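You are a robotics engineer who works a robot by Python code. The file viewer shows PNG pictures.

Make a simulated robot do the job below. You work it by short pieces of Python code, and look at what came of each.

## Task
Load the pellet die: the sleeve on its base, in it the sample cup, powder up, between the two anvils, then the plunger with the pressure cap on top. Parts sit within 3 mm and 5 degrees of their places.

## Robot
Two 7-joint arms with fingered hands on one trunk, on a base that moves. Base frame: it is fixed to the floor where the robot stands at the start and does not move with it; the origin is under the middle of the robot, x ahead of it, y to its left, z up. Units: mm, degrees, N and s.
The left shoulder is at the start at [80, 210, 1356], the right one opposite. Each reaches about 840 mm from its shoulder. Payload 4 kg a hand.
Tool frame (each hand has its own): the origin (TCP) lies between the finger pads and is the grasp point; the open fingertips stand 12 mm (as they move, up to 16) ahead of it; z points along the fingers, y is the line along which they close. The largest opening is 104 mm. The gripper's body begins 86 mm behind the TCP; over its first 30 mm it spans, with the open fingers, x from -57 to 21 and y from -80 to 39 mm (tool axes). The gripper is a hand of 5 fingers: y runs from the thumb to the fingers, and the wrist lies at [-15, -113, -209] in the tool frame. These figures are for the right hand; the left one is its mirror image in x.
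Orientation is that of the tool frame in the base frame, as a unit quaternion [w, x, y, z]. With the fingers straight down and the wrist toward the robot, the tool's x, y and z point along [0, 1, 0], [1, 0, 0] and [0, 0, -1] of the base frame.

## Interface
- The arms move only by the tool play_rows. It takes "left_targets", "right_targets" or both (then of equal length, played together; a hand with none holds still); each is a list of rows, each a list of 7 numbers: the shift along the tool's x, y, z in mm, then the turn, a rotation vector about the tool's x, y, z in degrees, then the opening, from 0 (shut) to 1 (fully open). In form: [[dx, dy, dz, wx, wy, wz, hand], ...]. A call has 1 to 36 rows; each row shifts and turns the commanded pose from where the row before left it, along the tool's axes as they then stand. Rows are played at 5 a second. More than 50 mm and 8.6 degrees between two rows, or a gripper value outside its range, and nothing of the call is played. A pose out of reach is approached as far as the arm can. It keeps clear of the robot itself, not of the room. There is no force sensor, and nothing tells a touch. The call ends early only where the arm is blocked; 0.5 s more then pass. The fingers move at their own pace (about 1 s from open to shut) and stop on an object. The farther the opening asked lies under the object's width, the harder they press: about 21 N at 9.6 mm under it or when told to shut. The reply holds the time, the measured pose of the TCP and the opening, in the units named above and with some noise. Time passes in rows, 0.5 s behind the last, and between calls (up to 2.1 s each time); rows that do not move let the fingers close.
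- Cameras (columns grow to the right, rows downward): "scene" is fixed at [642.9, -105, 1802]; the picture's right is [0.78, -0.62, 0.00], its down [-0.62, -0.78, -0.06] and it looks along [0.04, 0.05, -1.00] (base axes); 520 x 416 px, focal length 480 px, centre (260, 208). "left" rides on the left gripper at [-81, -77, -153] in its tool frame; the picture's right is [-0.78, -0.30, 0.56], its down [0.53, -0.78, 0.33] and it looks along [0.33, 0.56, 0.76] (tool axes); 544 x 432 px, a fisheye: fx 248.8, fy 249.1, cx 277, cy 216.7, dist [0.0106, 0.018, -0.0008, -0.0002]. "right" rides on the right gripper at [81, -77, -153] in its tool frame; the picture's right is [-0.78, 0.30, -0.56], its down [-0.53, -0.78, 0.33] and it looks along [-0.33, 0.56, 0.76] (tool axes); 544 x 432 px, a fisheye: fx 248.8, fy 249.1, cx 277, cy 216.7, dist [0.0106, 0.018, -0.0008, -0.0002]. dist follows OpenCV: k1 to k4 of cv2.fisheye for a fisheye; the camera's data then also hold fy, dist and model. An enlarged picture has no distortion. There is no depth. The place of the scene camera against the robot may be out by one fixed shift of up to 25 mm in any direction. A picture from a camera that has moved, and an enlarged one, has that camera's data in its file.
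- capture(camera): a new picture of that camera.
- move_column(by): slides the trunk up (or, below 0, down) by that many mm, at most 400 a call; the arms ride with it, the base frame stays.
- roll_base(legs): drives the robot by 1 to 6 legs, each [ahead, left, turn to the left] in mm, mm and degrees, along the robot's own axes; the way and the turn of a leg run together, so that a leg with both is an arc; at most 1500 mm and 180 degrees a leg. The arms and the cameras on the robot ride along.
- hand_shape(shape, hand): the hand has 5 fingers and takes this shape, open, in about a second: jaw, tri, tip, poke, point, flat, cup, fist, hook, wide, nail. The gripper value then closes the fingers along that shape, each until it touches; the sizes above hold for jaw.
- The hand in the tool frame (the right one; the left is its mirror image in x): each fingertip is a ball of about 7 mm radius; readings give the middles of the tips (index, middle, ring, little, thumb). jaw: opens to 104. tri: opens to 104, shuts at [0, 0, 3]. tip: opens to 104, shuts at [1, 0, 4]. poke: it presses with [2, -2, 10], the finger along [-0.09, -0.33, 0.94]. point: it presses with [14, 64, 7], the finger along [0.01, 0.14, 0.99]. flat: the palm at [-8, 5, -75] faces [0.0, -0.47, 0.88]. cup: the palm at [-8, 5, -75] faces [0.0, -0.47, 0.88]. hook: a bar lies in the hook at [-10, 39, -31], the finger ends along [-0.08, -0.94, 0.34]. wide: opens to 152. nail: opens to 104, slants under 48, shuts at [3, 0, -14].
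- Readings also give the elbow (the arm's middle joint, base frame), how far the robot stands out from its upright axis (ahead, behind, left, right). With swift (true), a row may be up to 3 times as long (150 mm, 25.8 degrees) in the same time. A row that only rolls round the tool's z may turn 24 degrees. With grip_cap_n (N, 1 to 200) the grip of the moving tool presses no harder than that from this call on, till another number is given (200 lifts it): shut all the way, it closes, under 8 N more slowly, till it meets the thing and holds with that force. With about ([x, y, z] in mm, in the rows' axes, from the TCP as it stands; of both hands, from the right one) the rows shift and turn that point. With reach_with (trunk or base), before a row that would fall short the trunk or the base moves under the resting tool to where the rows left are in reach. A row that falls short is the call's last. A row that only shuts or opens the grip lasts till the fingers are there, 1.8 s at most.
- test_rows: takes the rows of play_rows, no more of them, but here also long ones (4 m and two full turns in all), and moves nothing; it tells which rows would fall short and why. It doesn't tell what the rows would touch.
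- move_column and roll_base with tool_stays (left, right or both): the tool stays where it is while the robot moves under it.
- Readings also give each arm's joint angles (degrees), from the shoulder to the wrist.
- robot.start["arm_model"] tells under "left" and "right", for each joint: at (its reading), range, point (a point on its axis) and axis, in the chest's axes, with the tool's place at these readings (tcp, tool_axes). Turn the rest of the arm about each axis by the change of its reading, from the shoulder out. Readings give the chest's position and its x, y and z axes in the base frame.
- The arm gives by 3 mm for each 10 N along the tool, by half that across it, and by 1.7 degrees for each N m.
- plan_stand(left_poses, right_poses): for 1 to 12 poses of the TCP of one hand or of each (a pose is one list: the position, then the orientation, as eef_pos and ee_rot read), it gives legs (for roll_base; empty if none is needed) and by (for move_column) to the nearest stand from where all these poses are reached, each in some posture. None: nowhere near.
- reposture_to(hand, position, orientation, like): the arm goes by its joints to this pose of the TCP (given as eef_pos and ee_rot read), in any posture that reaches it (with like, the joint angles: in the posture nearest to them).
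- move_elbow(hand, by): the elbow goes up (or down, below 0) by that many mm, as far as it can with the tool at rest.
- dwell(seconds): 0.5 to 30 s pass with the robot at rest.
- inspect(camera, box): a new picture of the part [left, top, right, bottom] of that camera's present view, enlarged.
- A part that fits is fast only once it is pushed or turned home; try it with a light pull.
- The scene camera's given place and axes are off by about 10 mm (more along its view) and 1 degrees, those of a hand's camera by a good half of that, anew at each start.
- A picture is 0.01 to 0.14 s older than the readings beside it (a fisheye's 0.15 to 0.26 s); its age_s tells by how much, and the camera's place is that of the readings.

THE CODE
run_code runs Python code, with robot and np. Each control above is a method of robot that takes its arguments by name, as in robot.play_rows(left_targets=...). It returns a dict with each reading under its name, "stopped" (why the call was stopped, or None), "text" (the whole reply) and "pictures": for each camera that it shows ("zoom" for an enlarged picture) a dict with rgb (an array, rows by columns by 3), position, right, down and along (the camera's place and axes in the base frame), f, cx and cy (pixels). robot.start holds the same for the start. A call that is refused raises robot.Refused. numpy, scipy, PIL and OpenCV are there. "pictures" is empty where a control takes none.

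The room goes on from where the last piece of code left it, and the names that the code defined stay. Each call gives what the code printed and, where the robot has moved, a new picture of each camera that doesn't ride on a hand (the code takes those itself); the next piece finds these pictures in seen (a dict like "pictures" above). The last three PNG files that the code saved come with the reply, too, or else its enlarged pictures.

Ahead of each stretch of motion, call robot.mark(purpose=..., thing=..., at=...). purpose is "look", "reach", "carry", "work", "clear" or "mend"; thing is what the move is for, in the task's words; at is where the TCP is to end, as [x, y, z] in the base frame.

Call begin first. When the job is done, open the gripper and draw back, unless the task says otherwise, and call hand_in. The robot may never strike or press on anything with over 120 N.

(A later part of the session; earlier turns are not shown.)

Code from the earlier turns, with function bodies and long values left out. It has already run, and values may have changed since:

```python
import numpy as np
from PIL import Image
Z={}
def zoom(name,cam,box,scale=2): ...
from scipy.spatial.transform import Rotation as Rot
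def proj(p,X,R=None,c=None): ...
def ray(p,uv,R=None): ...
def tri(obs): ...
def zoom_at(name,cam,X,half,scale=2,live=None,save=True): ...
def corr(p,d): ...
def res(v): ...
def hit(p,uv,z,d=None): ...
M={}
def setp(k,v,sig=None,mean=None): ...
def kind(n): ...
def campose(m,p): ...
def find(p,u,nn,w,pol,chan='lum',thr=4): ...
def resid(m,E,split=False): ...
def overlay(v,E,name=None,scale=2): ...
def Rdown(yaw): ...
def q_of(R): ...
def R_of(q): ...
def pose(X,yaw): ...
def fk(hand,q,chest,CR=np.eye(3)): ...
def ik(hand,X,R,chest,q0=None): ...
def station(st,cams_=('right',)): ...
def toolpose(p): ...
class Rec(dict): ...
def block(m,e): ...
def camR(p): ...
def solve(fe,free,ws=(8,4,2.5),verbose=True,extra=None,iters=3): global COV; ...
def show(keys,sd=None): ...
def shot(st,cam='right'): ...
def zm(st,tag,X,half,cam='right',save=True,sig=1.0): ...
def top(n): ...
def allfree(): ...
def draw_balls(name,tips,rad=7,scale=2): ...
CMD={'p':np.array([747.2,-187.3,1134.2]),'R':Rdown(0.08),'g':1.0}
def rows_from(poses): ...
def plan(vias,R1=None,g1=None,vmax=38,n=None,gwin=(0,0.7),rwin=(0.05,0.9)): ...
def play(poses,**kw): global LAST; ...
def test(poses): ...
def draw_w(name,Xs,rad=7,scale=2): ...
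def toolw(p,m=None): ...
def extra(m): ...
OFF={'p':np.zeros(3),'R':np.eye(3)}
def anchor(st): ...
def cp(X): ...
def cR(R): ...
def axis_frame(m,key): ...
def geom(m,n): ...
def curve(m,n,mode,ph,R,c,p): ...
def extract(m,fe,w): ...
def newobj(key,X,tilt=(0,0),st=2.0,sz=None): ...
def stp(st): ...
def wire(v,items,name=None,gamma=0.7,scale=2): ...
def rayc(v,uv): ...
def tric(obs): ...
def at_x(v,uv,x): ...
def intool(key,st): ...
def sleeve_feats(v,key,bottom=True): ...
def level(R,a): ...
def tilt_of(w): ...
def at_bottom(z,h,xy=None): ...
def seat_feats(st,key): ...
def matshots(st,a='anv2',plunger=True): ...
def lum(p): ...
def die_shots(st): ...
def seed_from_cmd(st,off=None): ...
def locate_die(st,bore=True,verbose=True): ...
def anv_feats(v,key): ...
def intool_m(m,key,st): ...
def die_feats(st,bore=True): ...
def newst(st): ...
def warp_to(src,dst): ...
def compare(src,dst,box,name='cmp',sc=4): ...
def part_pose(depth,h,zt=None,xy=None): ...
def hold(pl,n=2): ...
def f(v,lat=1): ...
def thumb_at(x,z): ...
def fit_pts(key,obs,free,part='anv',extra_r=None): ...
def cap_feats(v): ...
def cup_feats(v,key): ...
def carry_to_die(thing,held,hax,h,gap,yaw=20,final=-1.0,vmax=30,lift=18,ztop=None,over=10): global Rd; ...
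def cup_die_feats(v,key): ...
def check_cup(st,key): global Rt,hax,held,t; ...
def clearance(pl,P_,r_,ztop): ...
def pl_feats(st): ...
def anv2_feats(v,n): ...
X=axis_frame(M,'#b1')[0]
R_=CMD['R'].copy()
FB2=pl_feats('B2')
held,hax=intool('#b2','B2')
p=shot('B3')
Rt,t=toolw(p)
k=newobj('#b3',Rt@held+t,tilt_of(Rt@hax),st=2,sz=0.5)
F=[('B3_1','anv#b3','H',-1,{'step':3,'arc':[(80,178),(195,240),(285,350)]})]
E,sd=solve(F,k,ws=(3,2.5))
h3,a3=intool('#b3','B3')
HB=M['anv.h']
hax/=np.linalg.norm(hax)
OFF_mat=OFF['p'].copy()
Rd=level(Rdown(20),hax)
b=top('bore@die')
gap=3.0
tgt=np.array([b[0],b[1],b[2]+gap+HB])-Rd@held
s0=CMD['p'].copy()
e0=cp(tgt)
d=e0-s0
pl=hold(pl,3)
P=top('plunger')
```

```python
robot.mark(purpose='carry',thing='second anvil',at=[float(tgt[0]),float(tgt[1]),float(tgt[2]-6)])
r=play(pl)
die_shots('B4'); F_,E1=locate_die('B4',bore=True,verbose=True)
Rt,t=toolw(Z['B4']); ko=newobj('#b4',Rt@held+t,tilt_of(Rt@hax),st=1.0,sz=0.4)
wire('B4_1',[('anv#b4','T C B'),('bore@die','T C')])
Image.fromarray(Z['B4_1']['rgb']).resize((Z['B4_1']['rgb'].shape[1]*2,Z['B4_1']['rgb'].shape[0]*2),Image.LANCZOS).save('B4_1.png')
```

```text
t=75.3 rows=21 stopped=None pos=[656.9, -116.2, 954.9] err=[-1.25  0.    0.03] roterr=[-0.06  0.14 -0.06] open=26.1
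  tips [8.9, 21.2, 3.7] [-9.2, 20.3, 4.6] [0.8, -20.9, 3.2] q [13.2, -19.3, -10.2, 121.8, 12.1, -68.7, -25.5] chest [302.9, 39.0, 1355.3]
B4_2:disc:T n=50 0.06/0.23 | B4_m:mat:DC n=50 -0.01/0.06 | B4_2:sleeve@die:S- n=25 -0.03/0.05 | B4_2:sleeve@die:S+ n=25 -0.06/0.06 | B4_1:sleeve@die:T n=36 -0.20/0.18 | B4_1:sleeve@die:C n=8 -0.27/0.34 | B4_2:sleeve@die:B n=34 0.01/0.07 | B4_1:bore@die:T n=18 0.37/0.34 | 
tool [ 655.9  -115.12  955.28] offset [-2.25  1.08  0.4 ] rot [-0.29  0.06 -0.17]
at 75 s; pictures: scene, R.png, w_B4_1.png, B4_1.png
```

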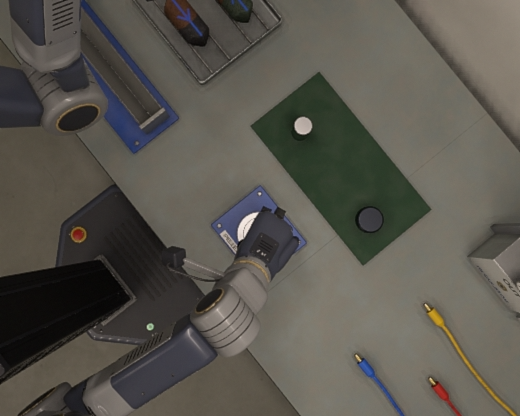

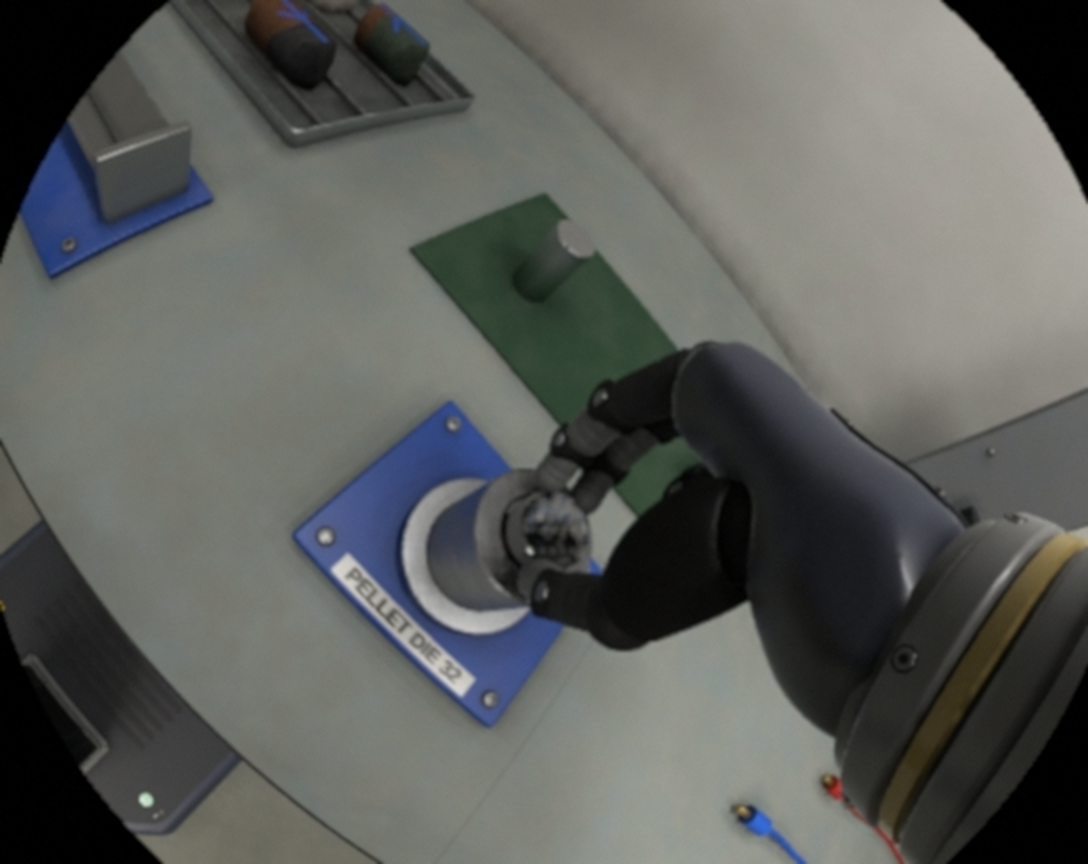

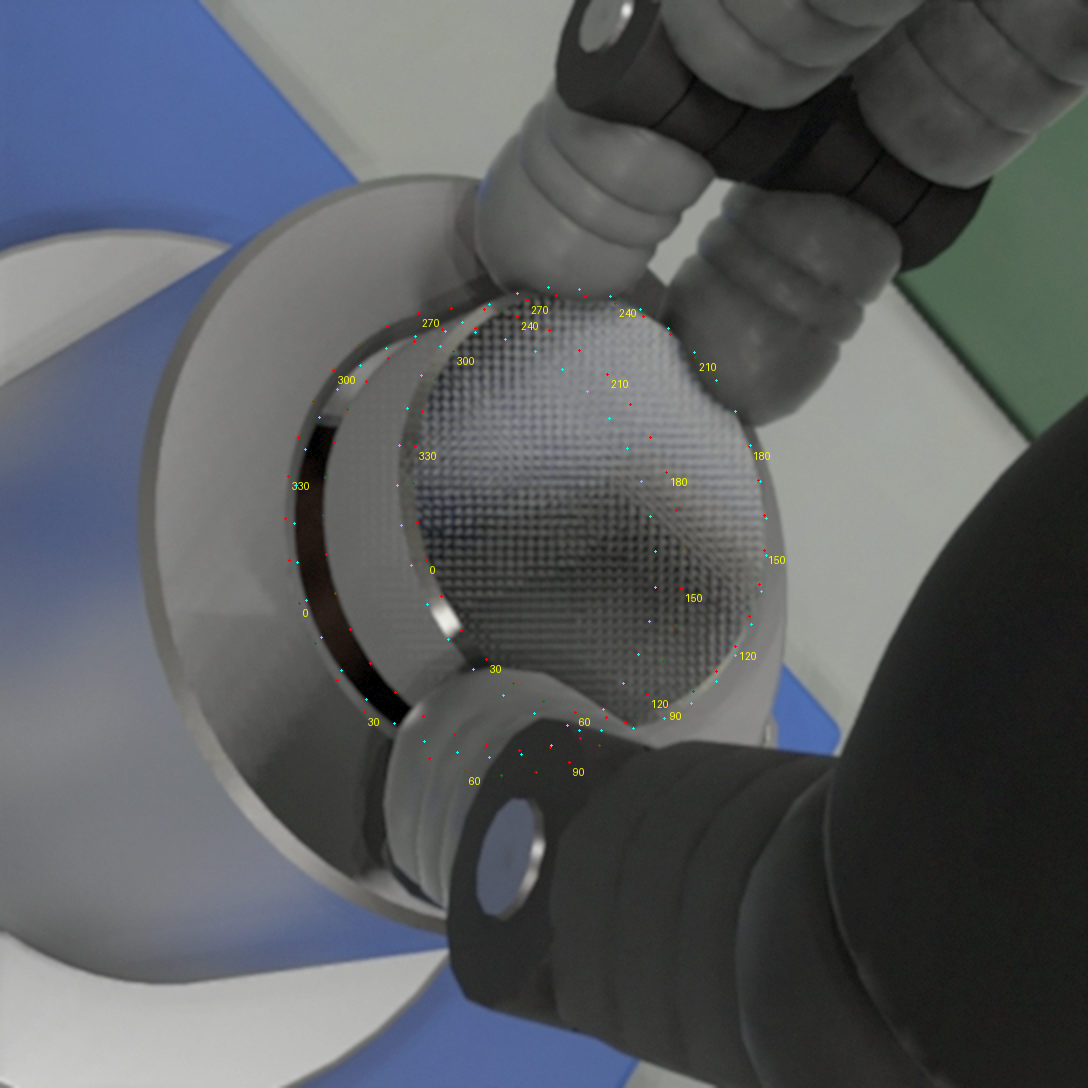

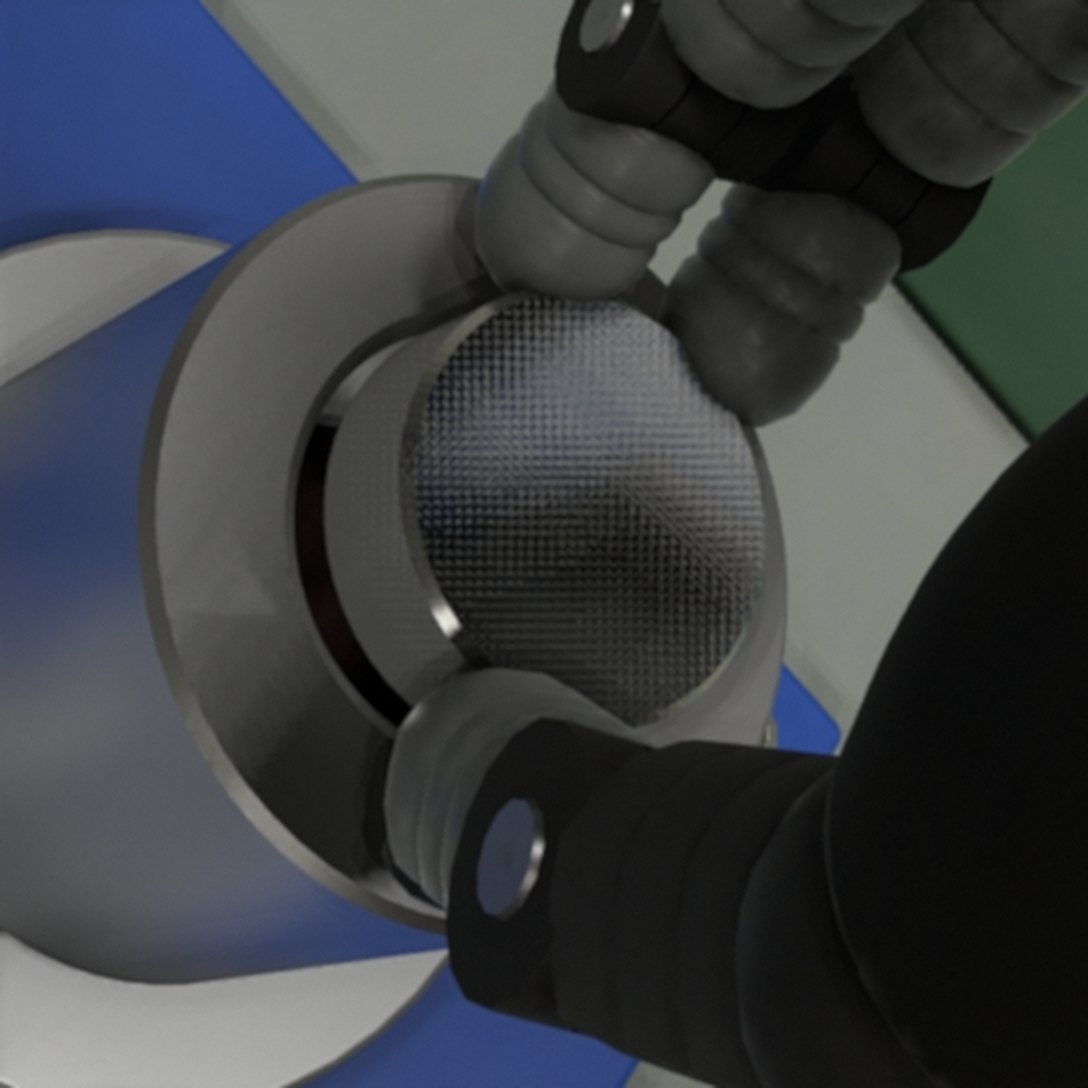

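```python
n='anv#b4'; v='B4_1'
F=[(v,n,'B',-1,{'arc':[(-42,25)],'step':3,'thr':1.5}),(v,n,'H',1,{'arc':[(95,150)],'step':3}),(v,n,'C',1,{'arc':[(-50,5)],'step':3,'thr':1.5}),(v,n,'H',-1,{'arc':[(228,240)],'step':3})]
E,sd=solve(F,ko,ws=(4,3,2.5)); print(intool('#b4','B4'),held,sd)
X,Q=axis_frame(M,'#b4'); print('bottom-bore',X-Q[:,2]*HB-top('bore@die'),'tilt',tilt_of(Q[:,2]),'| if unchanged',Rt@(held-hax*HB)+t-top('bore@die'),tilt_of(Rt@hax))
overlay(v,E+E1)
compare('B3_1','B4_1',(150,100,420,400))
```

```text
B4_1:anv#b4:B n=23 -0.03/0.17 | B4_1:anv#b4:C n=19 0.02/0.14 | B4_1:anv#b4:H n=4 -1.04/1.00 | 
(array([-0.35,  0.89,  3.15]), array([-0.  ,  0.01, -1.  ])) [-0.32  0.77  3.02] {'#b4.x': np.float64(0.227634127825717), '#b4.y': np.float64(0.12221135820720008), '#b4.z': np.float64(0.3830485250469008), '#b4.tx': np.float64(0.5936163617561975), '#b4.ty': np.float64(0.5493656135424897)}
bottom-bore [-0.35 -0.08  1.98] tilt [-0.29  0.54] | if unchanged [-0.37 -0.06  2.1 ] [-0.14  0.06]
at 75 s; pictures: ov_B4_1.png, cmp.png
```

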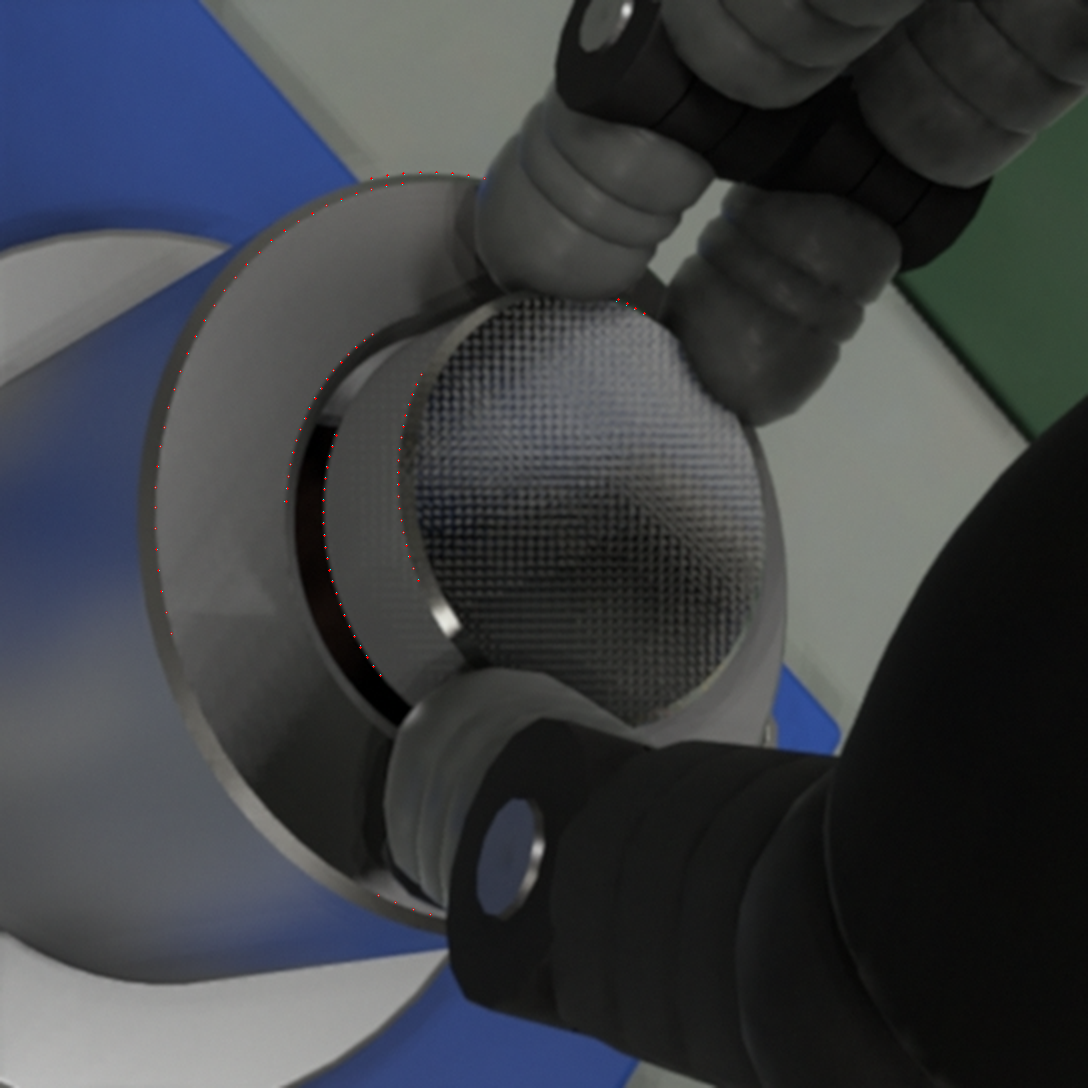

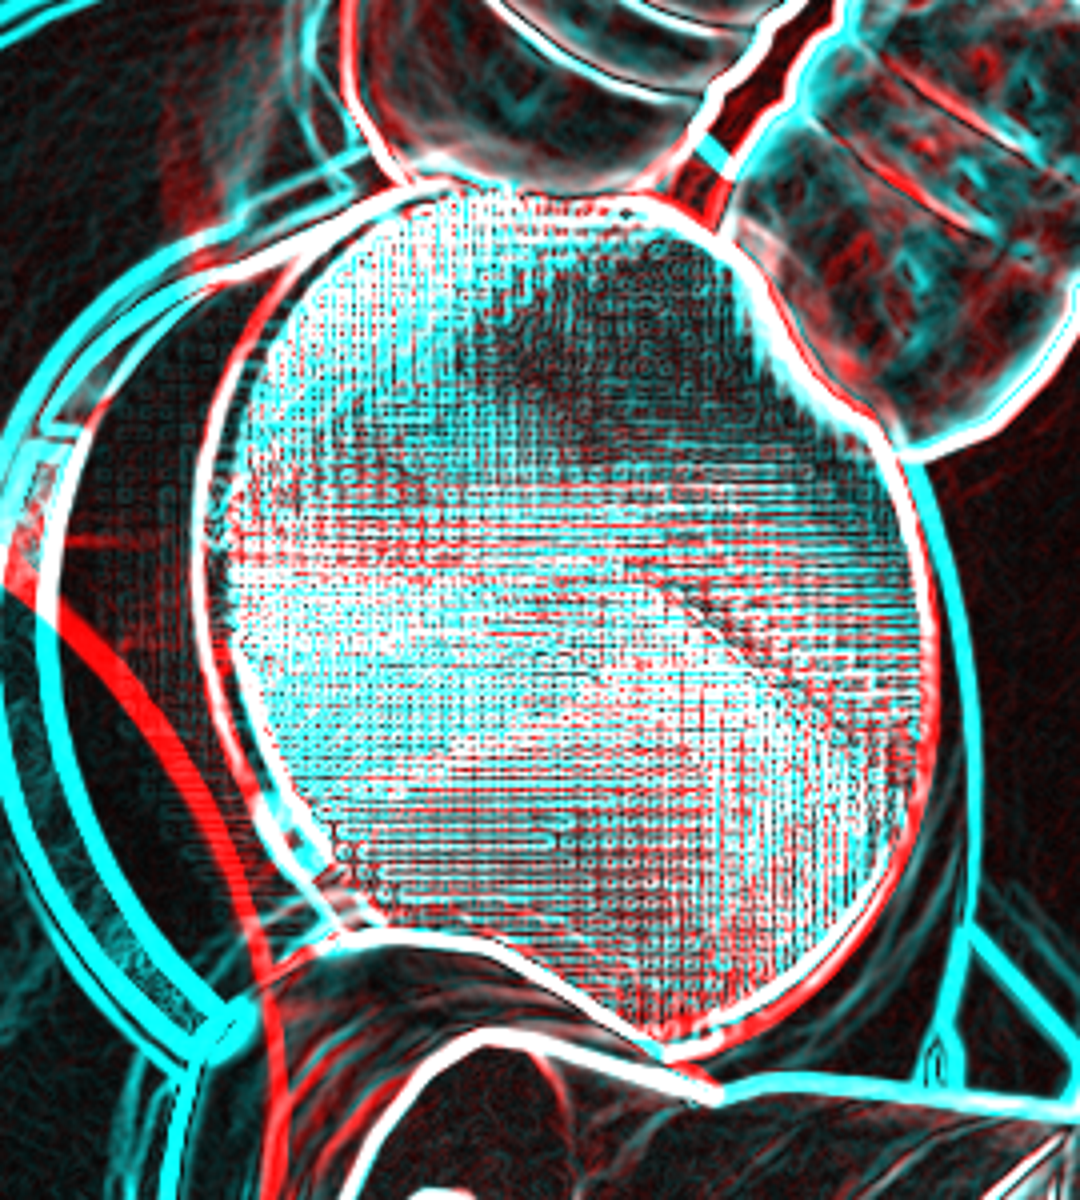

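```python
held=np.array([-0.33,0.83,3.08])
e=CMD['p']+np.array([0.25,0.05,-4.3])
robot.mark(purpose='carry',thing='second anvil',at=[float(v_) for v_ in e+OFF['p']])
pl=hold(plan([e],n=3),3); r=play(pl)
def check_anv(st,key):
    global Rt,t,E,E1
    die_shots(st); F_,E1=locate_die(st,bore=True,verbose=False)
    Rt,t=toolw(Z[st]); ko=newobj(key,Rt@held+t,tilt_of(Rt@hax),st=1.0,sz=0.4); n='anv'+key; v=st+'_1'
    F=[(v,n,'C',1,{'arc':[(-50,5)],'step':3,'thr':1.5}),(v,n,'H',-1,{'arc':[(228,240)],'step':3}),(v,n,'T',1,{'arc':[(-80,-55)],'step':3})]
    E,sd=solve(F,ko,ws=(4,3,2.5)); print(intool(key,st),held)
    X,Q=axis_frame(M,key); print('bottom-bore',X-Q[:,2]*HB-top('bore@die'),'tilt',tilt_of(Q[:,2]),'| if unchanged',Rt@(held-hax*HB)+t-top('bore@die'),tilt_of(Rt@hax),'tcp above rim',t[2]-top('bore@die')[2])
    overlay(v,E+E1); compare('B4_1',v,(150,100,420,400))
check_anv('B5','#b5')
```

```text
t=76.6 rows=6 stopped=None pos=[656.5, -115.0, 950.9] err=[-1.9   1.15  0.33] roterr=[-0.06  0.14 -0.06] open=26.1
  tips [8.9, 21.2, 3.7] [-9.2, 20.3, 4.6] [0.8, -20.9, 3.2] q [13.1, -19.4, -10.4, 121.1, 12.0, -67.9, -25.5] chest [302.9, 39.0, 1355.3]
tool [ 656.6  -113.85  951.67] offset [-1.8  2.3  1.1] rot [-0.33  0.08 -0.17]
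B5_1:anv#b5:C n=19 -0.07/0.09 | B5_1:anv#b5:H n=4 -0.48/1.01 | B5_1:anv#b5:T n=8 0.12/0.31 | 
(array([-0.3 ,  0.82,  3.11]), array([-0.  ,  0.01, -1.  ])) [-0.33  0.83  3.08]
bottom-bore [ 0.24  1.25 -1.59] tilt [-0.13  0.69] | if unchanged [ 0.39  1.21 -1.56] [-0.18  0.08] tcp above rim 13.865839295955652
at 77 s; pictures: scene, R.png, ov_B5_1.png, cmp.png
```

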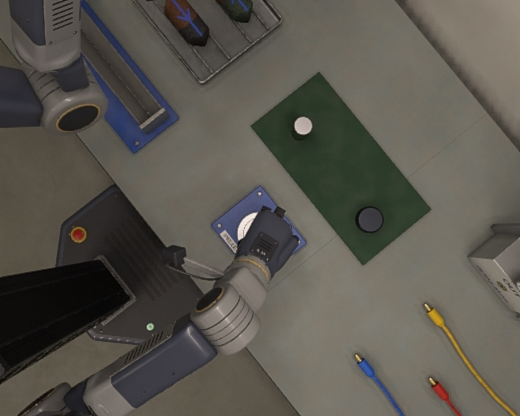

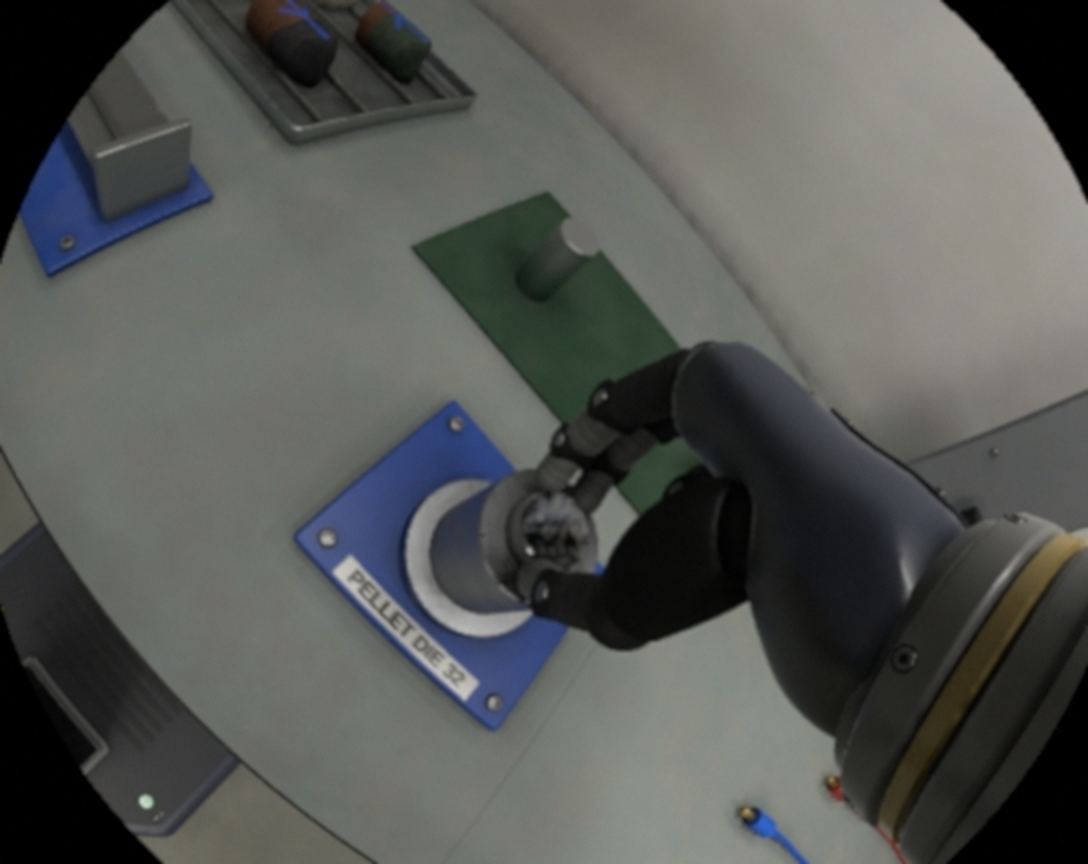

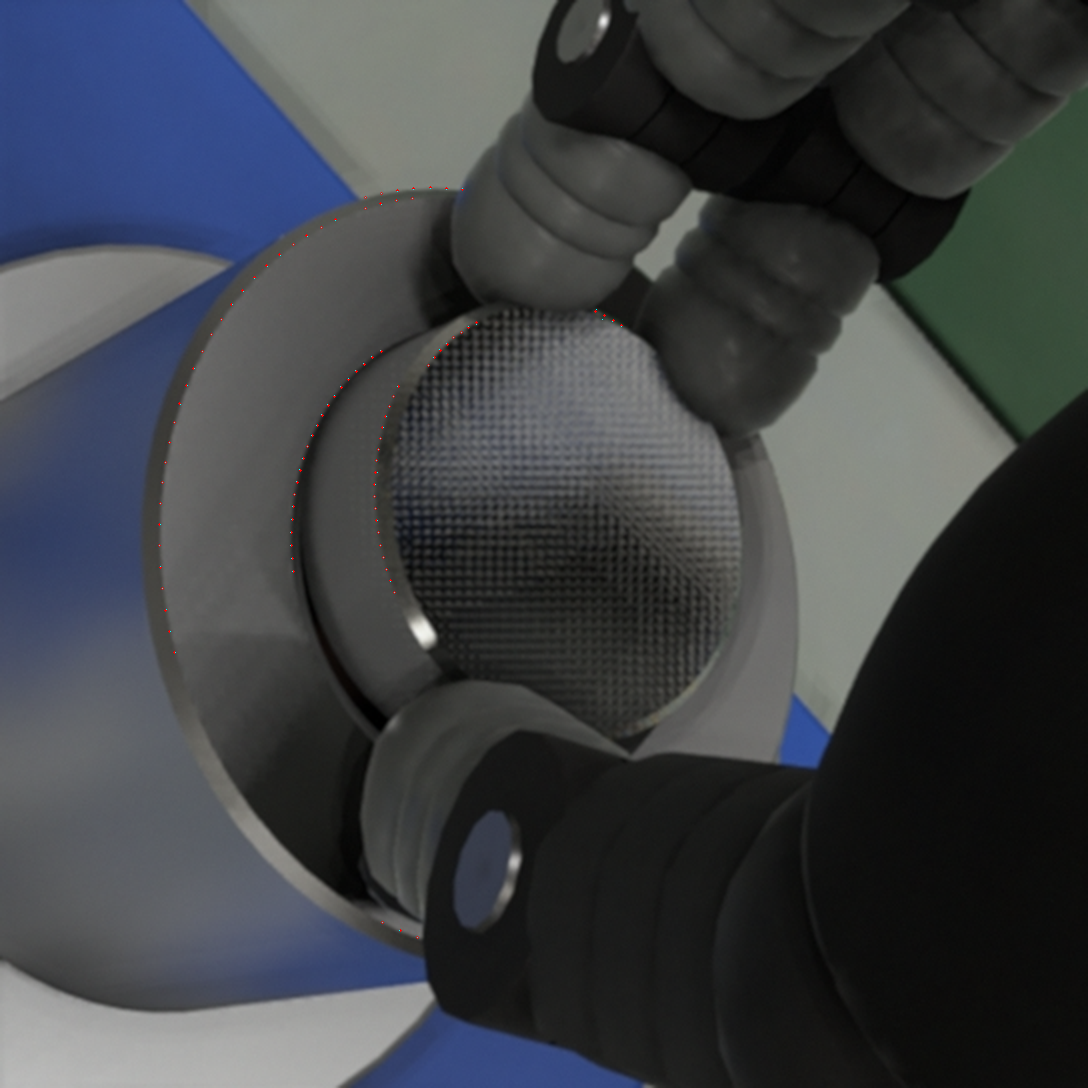

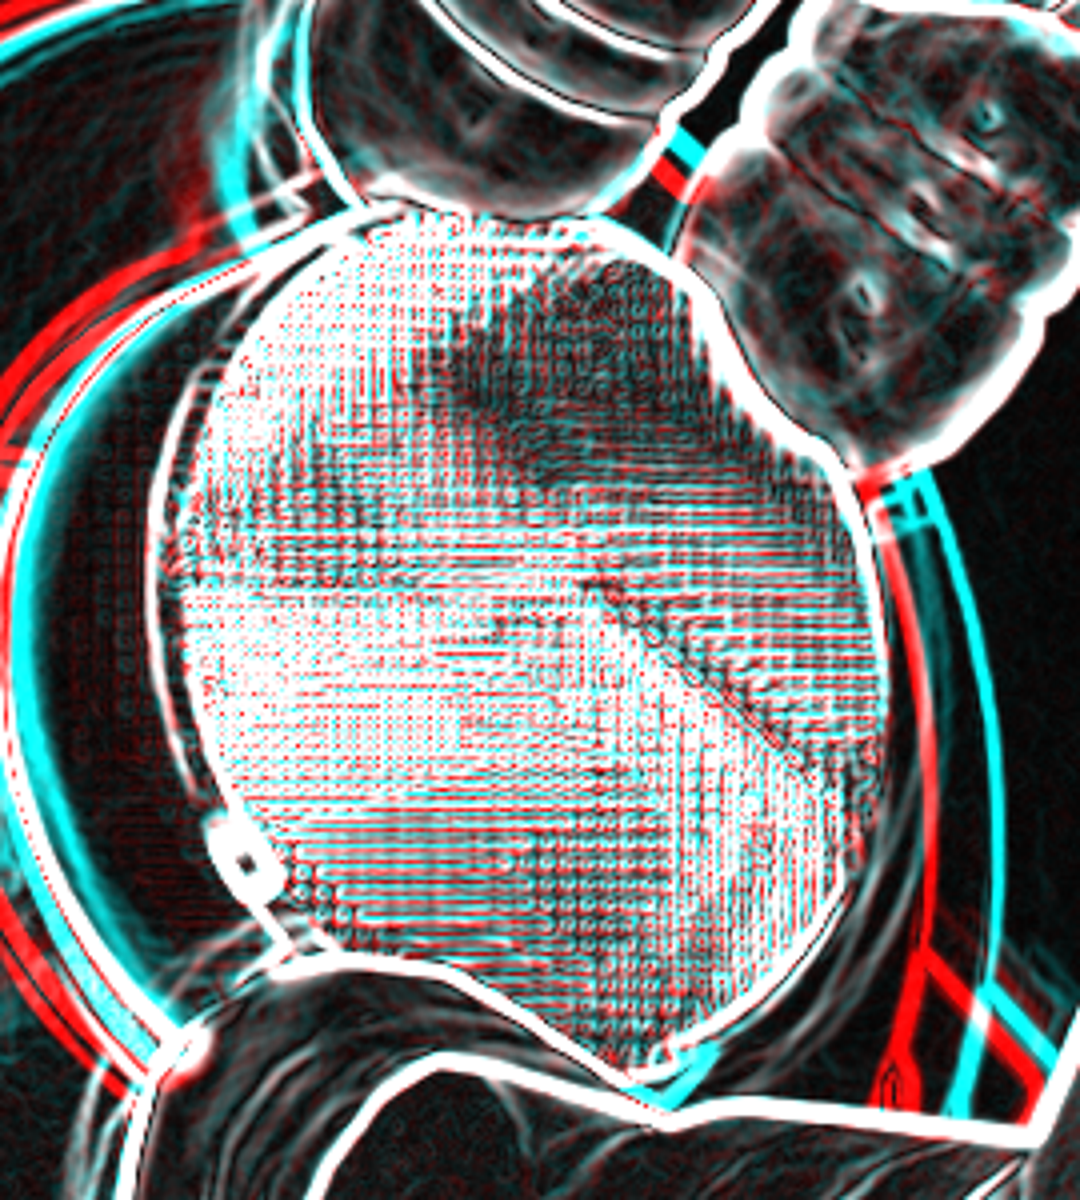

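```python
e=CMD['p']+np.array([-0.4,-1.1,-0.8])
pl=hold(plan([e],n=2),3); r=play(pl)
check_anv('B6','#b6')
```

```text
t=77.7 rows=5 stopped=None pos=[656.5, -115.2, 950.2] err=[-1.5   2.05  0.43] roterr=[-0.13  0.04 -0.06] open=24.8
  tips [8.9, 21.2, 3.7] [-9.0, 18.5, 3.8] [-0.2, -22.1, 2.4] q [13.2, -19.6, -10.2, 121.1, 12.2, -67.8, -25.8] chest [302.9, 39.0, 1355.3]
tool [ 655.7  -114.87  951.19] offset [-2.29  2.38  1.41] rot [-0.34  0.06 -0.18]
B6_1:anv#b6:C n=19 -0.01/0.11 | B6_1:anv#b6:H n=4 -0.11/0.60 | B6_1:anv#b6:T n=8 -0.01/0.17 | 
(array([-0.33,  0.38,  3.07]), array([ 0.,  0., -1.])) [-0.33  0.83  3.08]
bottom-bore [-0.88  0.04 -2.03] tilt [-0.13 -0.12] | if unchanged [-0.5   0.19 -2.05] [-0.19  0.06] tcp above rim 13.380993742953251
at 78 s; pictures: scene, R.png, ov_B6_1.png, cmp.png
```

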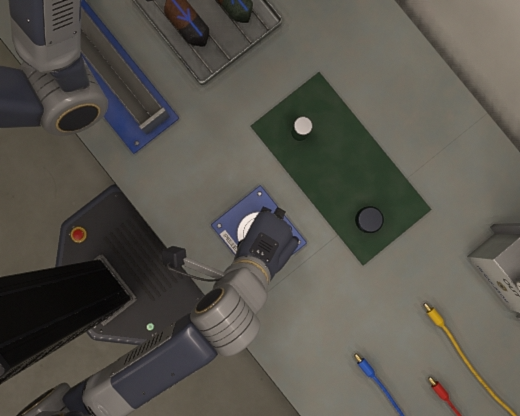

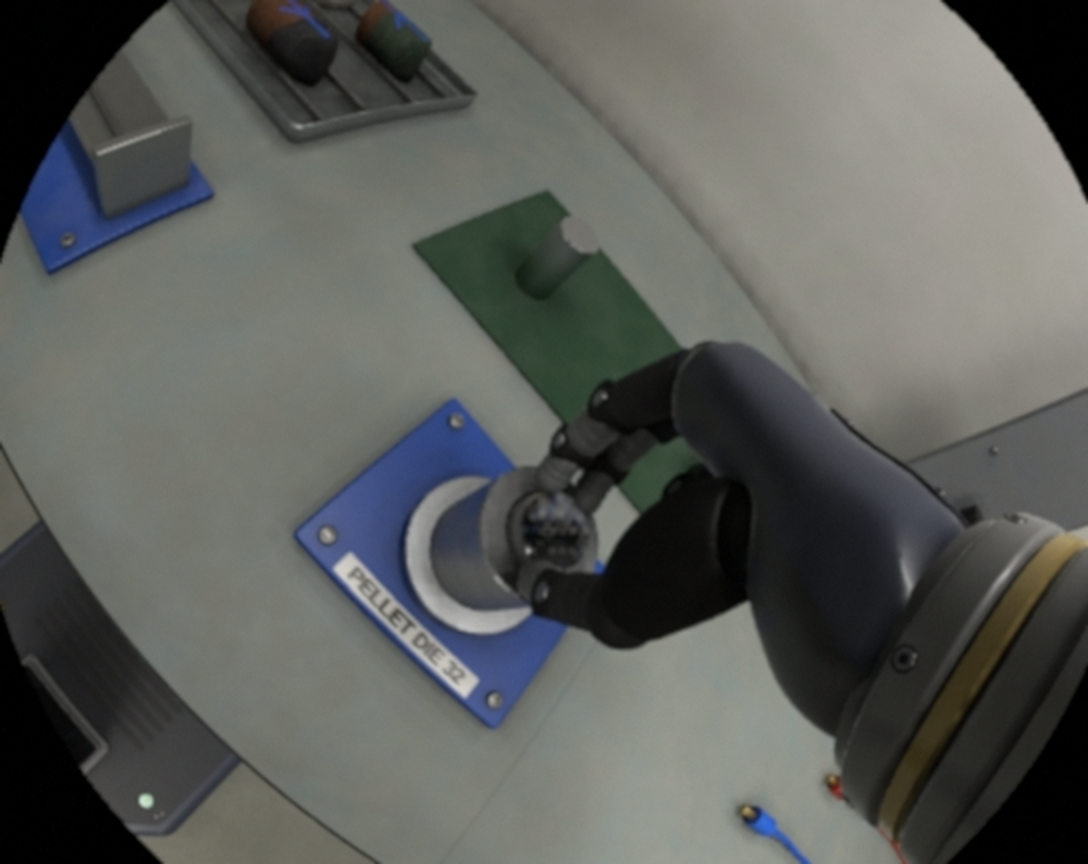

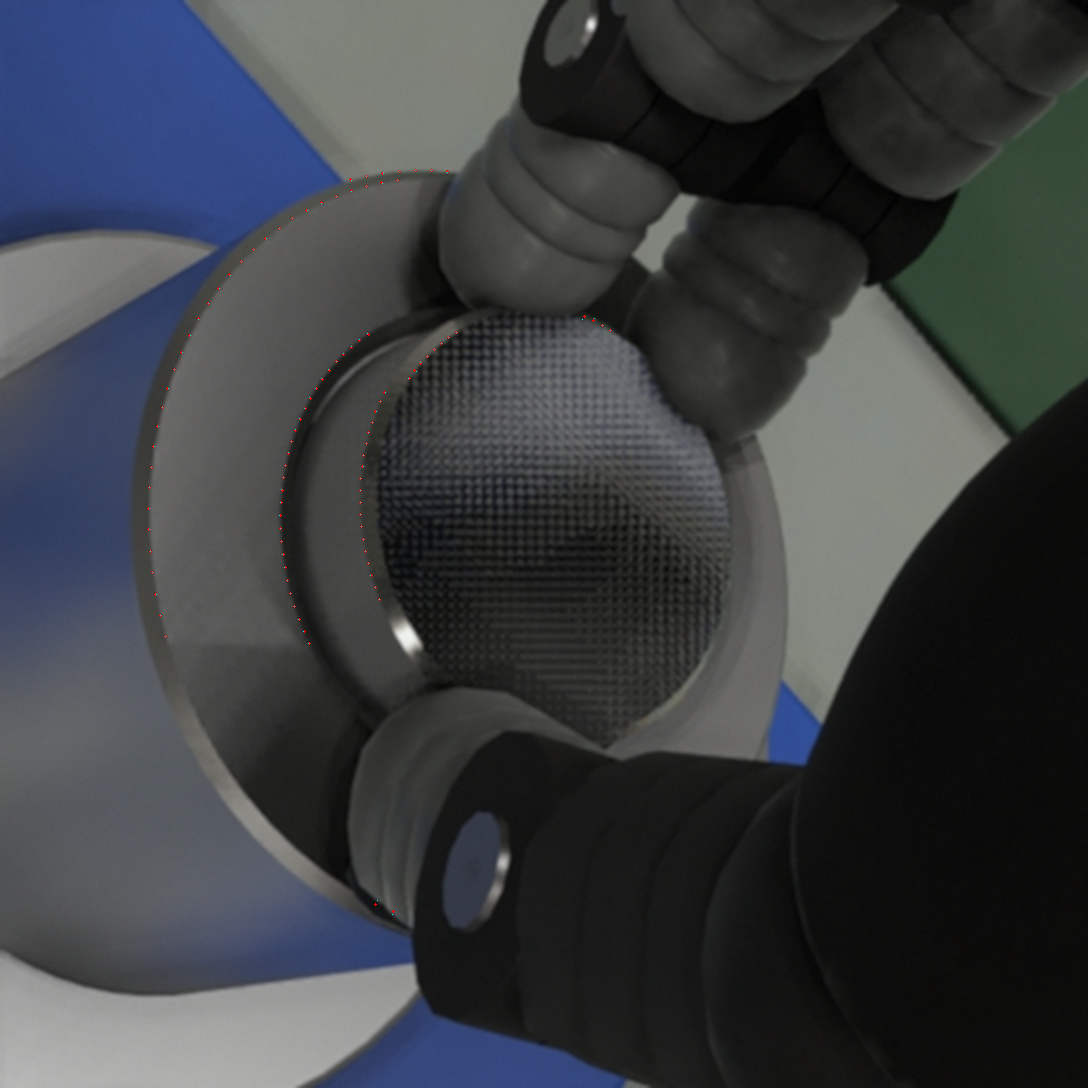

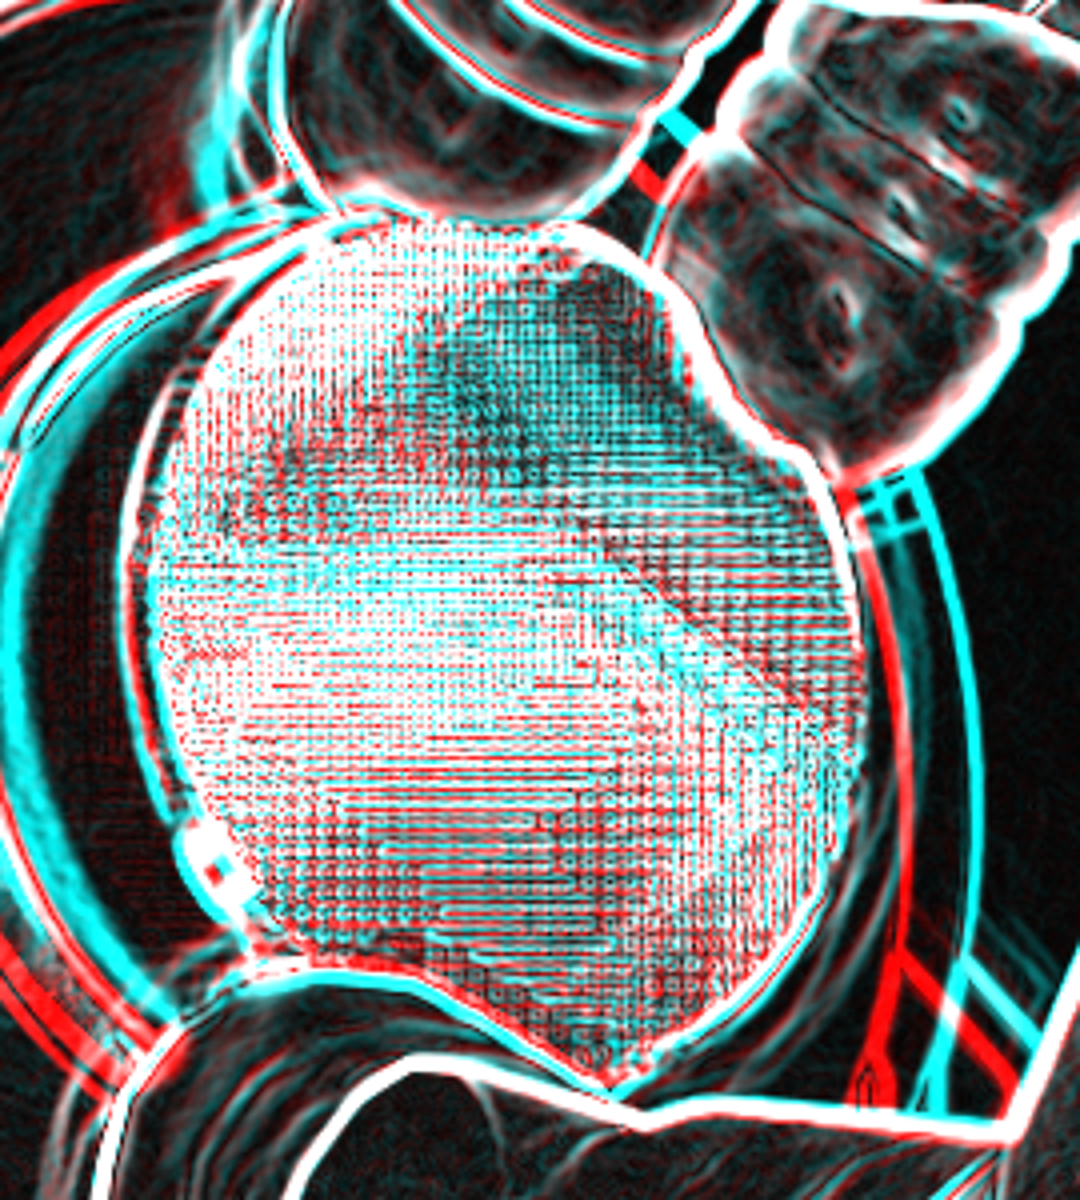

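```python
held=np.array([-0.33,0.45,3.08])
e=CMD['p']+np.array([0.5,0.0,-0.35])
pl=hold(plan([e],n=1),3); r=play(pl)
check_anv('B7','#b7')
```

```text
t=78.6 rows=4 stopped=None pos=[656.3, -116.3, 951.3] err=[-2.2   0.95  1.88] roterr=[-0.06  0.14 -0.06] open=24.8
  tips [8.9, 21.2, 3.7] [-9.0, 18.5, 3.8] [-0.2, -22.1, 2.4] q [13.2, -19.5, -10.0, 121.0, 12.4, -67.9, -26.0] chest [302.8, 39.2, 1355.3]
tool [ 656.04 -115.46  950.83] offset [-2.46  1.79  1.4 ] rot [-0.33  0.09 -0.17]
B7_1:anv#b7:C n=18 0.02/0.11 | B7_1:anv#b7:H n=4 0.35/0.44 | B7_1:anv#b7:T n=8 -0.06/0.11 | 
(array([-0.14,  0.32,  3.06]), array([ 0., -0., -1.])) [-0.33  0.45  3.08]
bottom-bore [-0.66 -0.38 -2.39] tilt [-0.14 -0.2 ] | if unchanged [-0.53 -0.52 -2.41] [-0.18  0.09] tcp above rim 13.022920993718003
at 79 s; pictures: scene, R.png, ov_B7_1.png, cmp.png
```

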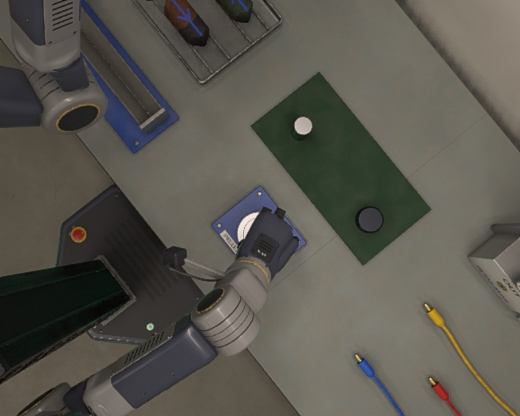

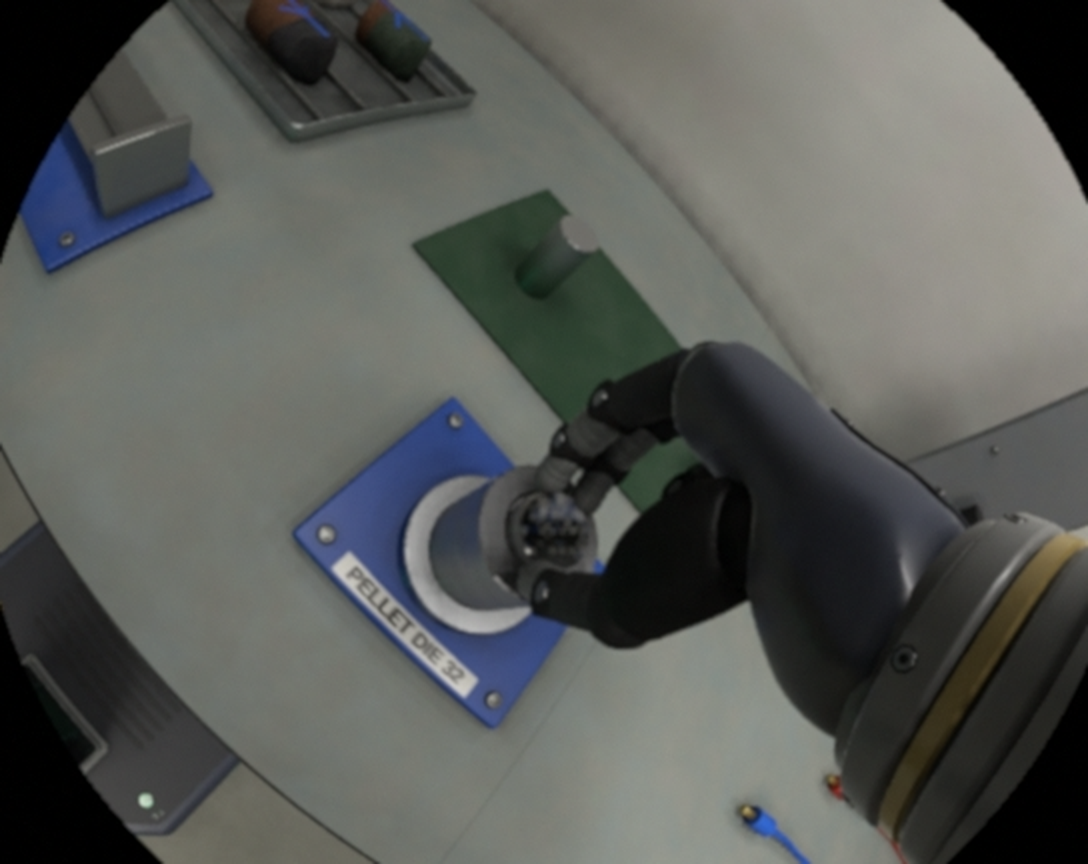

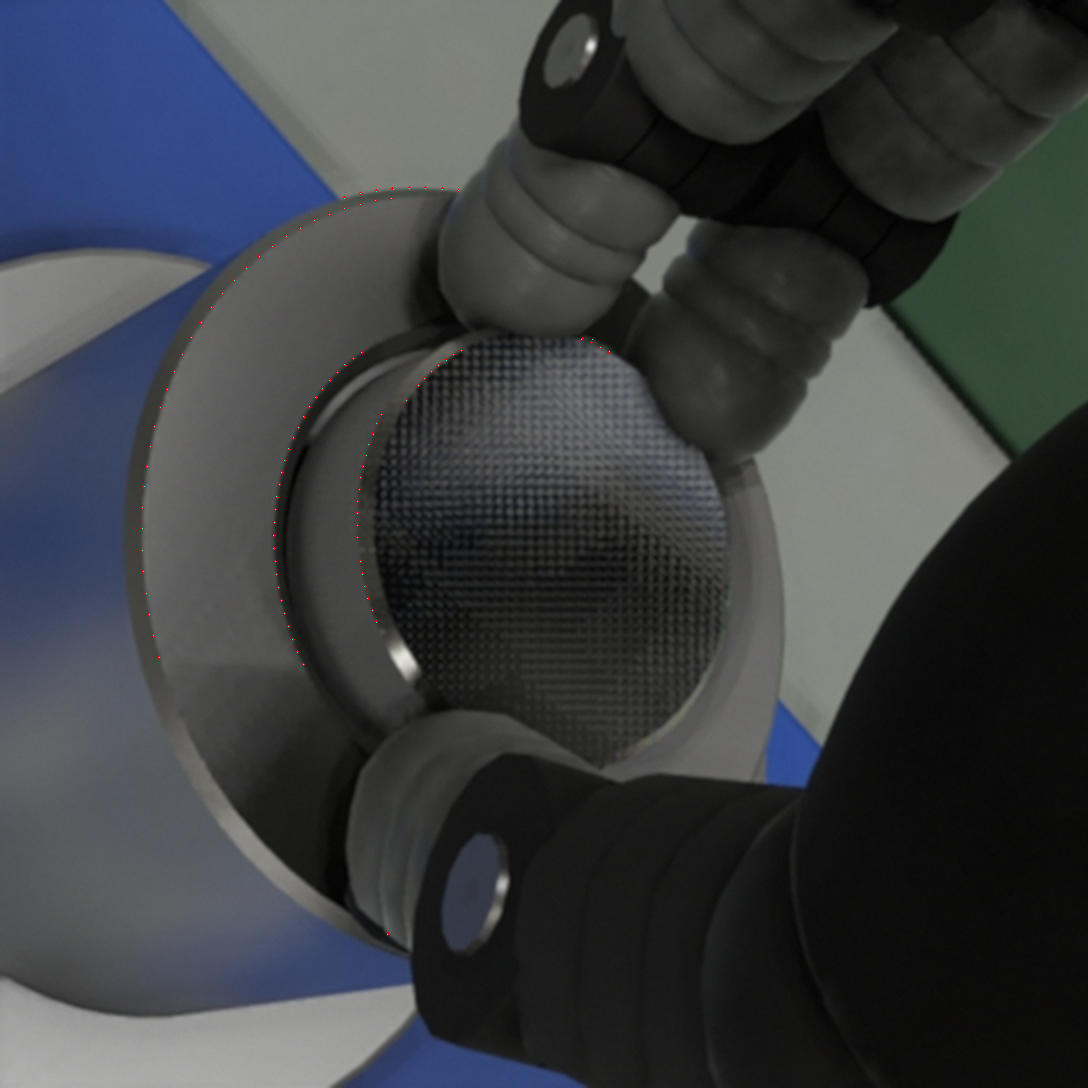

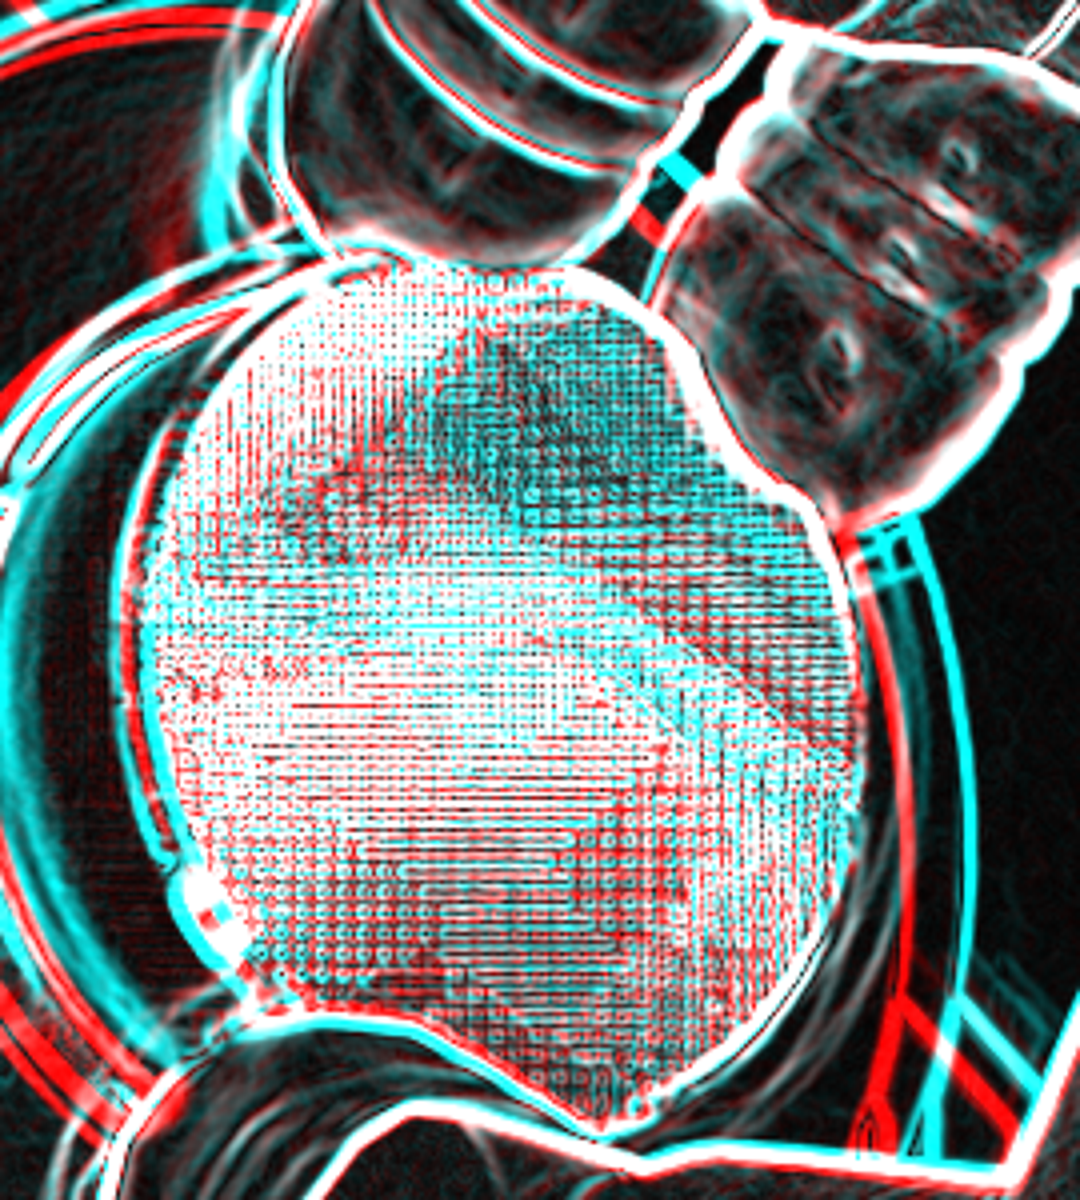

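```python
e=CMD['p']+np.array([0.45,0.25,0.0])
pl=hold(plan([e],n=1),3); r=play(pl,grip_cap_n=2)
check_anv('B8','#b8')
```

```text
t=79.9 rows=4 stopped=None pos=[657.2, -115.8, 950.5] err=[-1.75  1.2   1.08] roterr=[-0.13  0.04 -0.06] open=26.6
  tips [8.9, 21.2, 3.7] [-9.1, 19.1, 3.8] [-0.2, -22.1, 2.4] q [13.2, -19.2, -10.1, 120.9, 12.3, -68.0, -25.8] chest [302.9, 39.0, 1355.3]
tool [ 657.2  -115.54  951.07] offset [-1.75  1.46  1.65] rot [-0.3   0.08 -0.18]
B8_1:anv#b8:C n=18 0.04/0.12 | B8_1:anv#b8:H n=4 0.59/0.71 | B8_1:anv#b8:T n=9 -0.07/0.13 | 
(array([ 0.03, -0.02,  3.05]), array([ 0., -0., -1.])) [-0.33  0.45  3.08]
bottom-bore [ 0.17 -0.41 -2.13] tilt [-0.12 -0.41] | if unchanged [ 0.64 -0.6  -2.16] [-0.15  0.08] tcp above rim 13.267599667679633
at 80 s; pictures: scene, R.png, ov_B8_1.png, cmp.png
```

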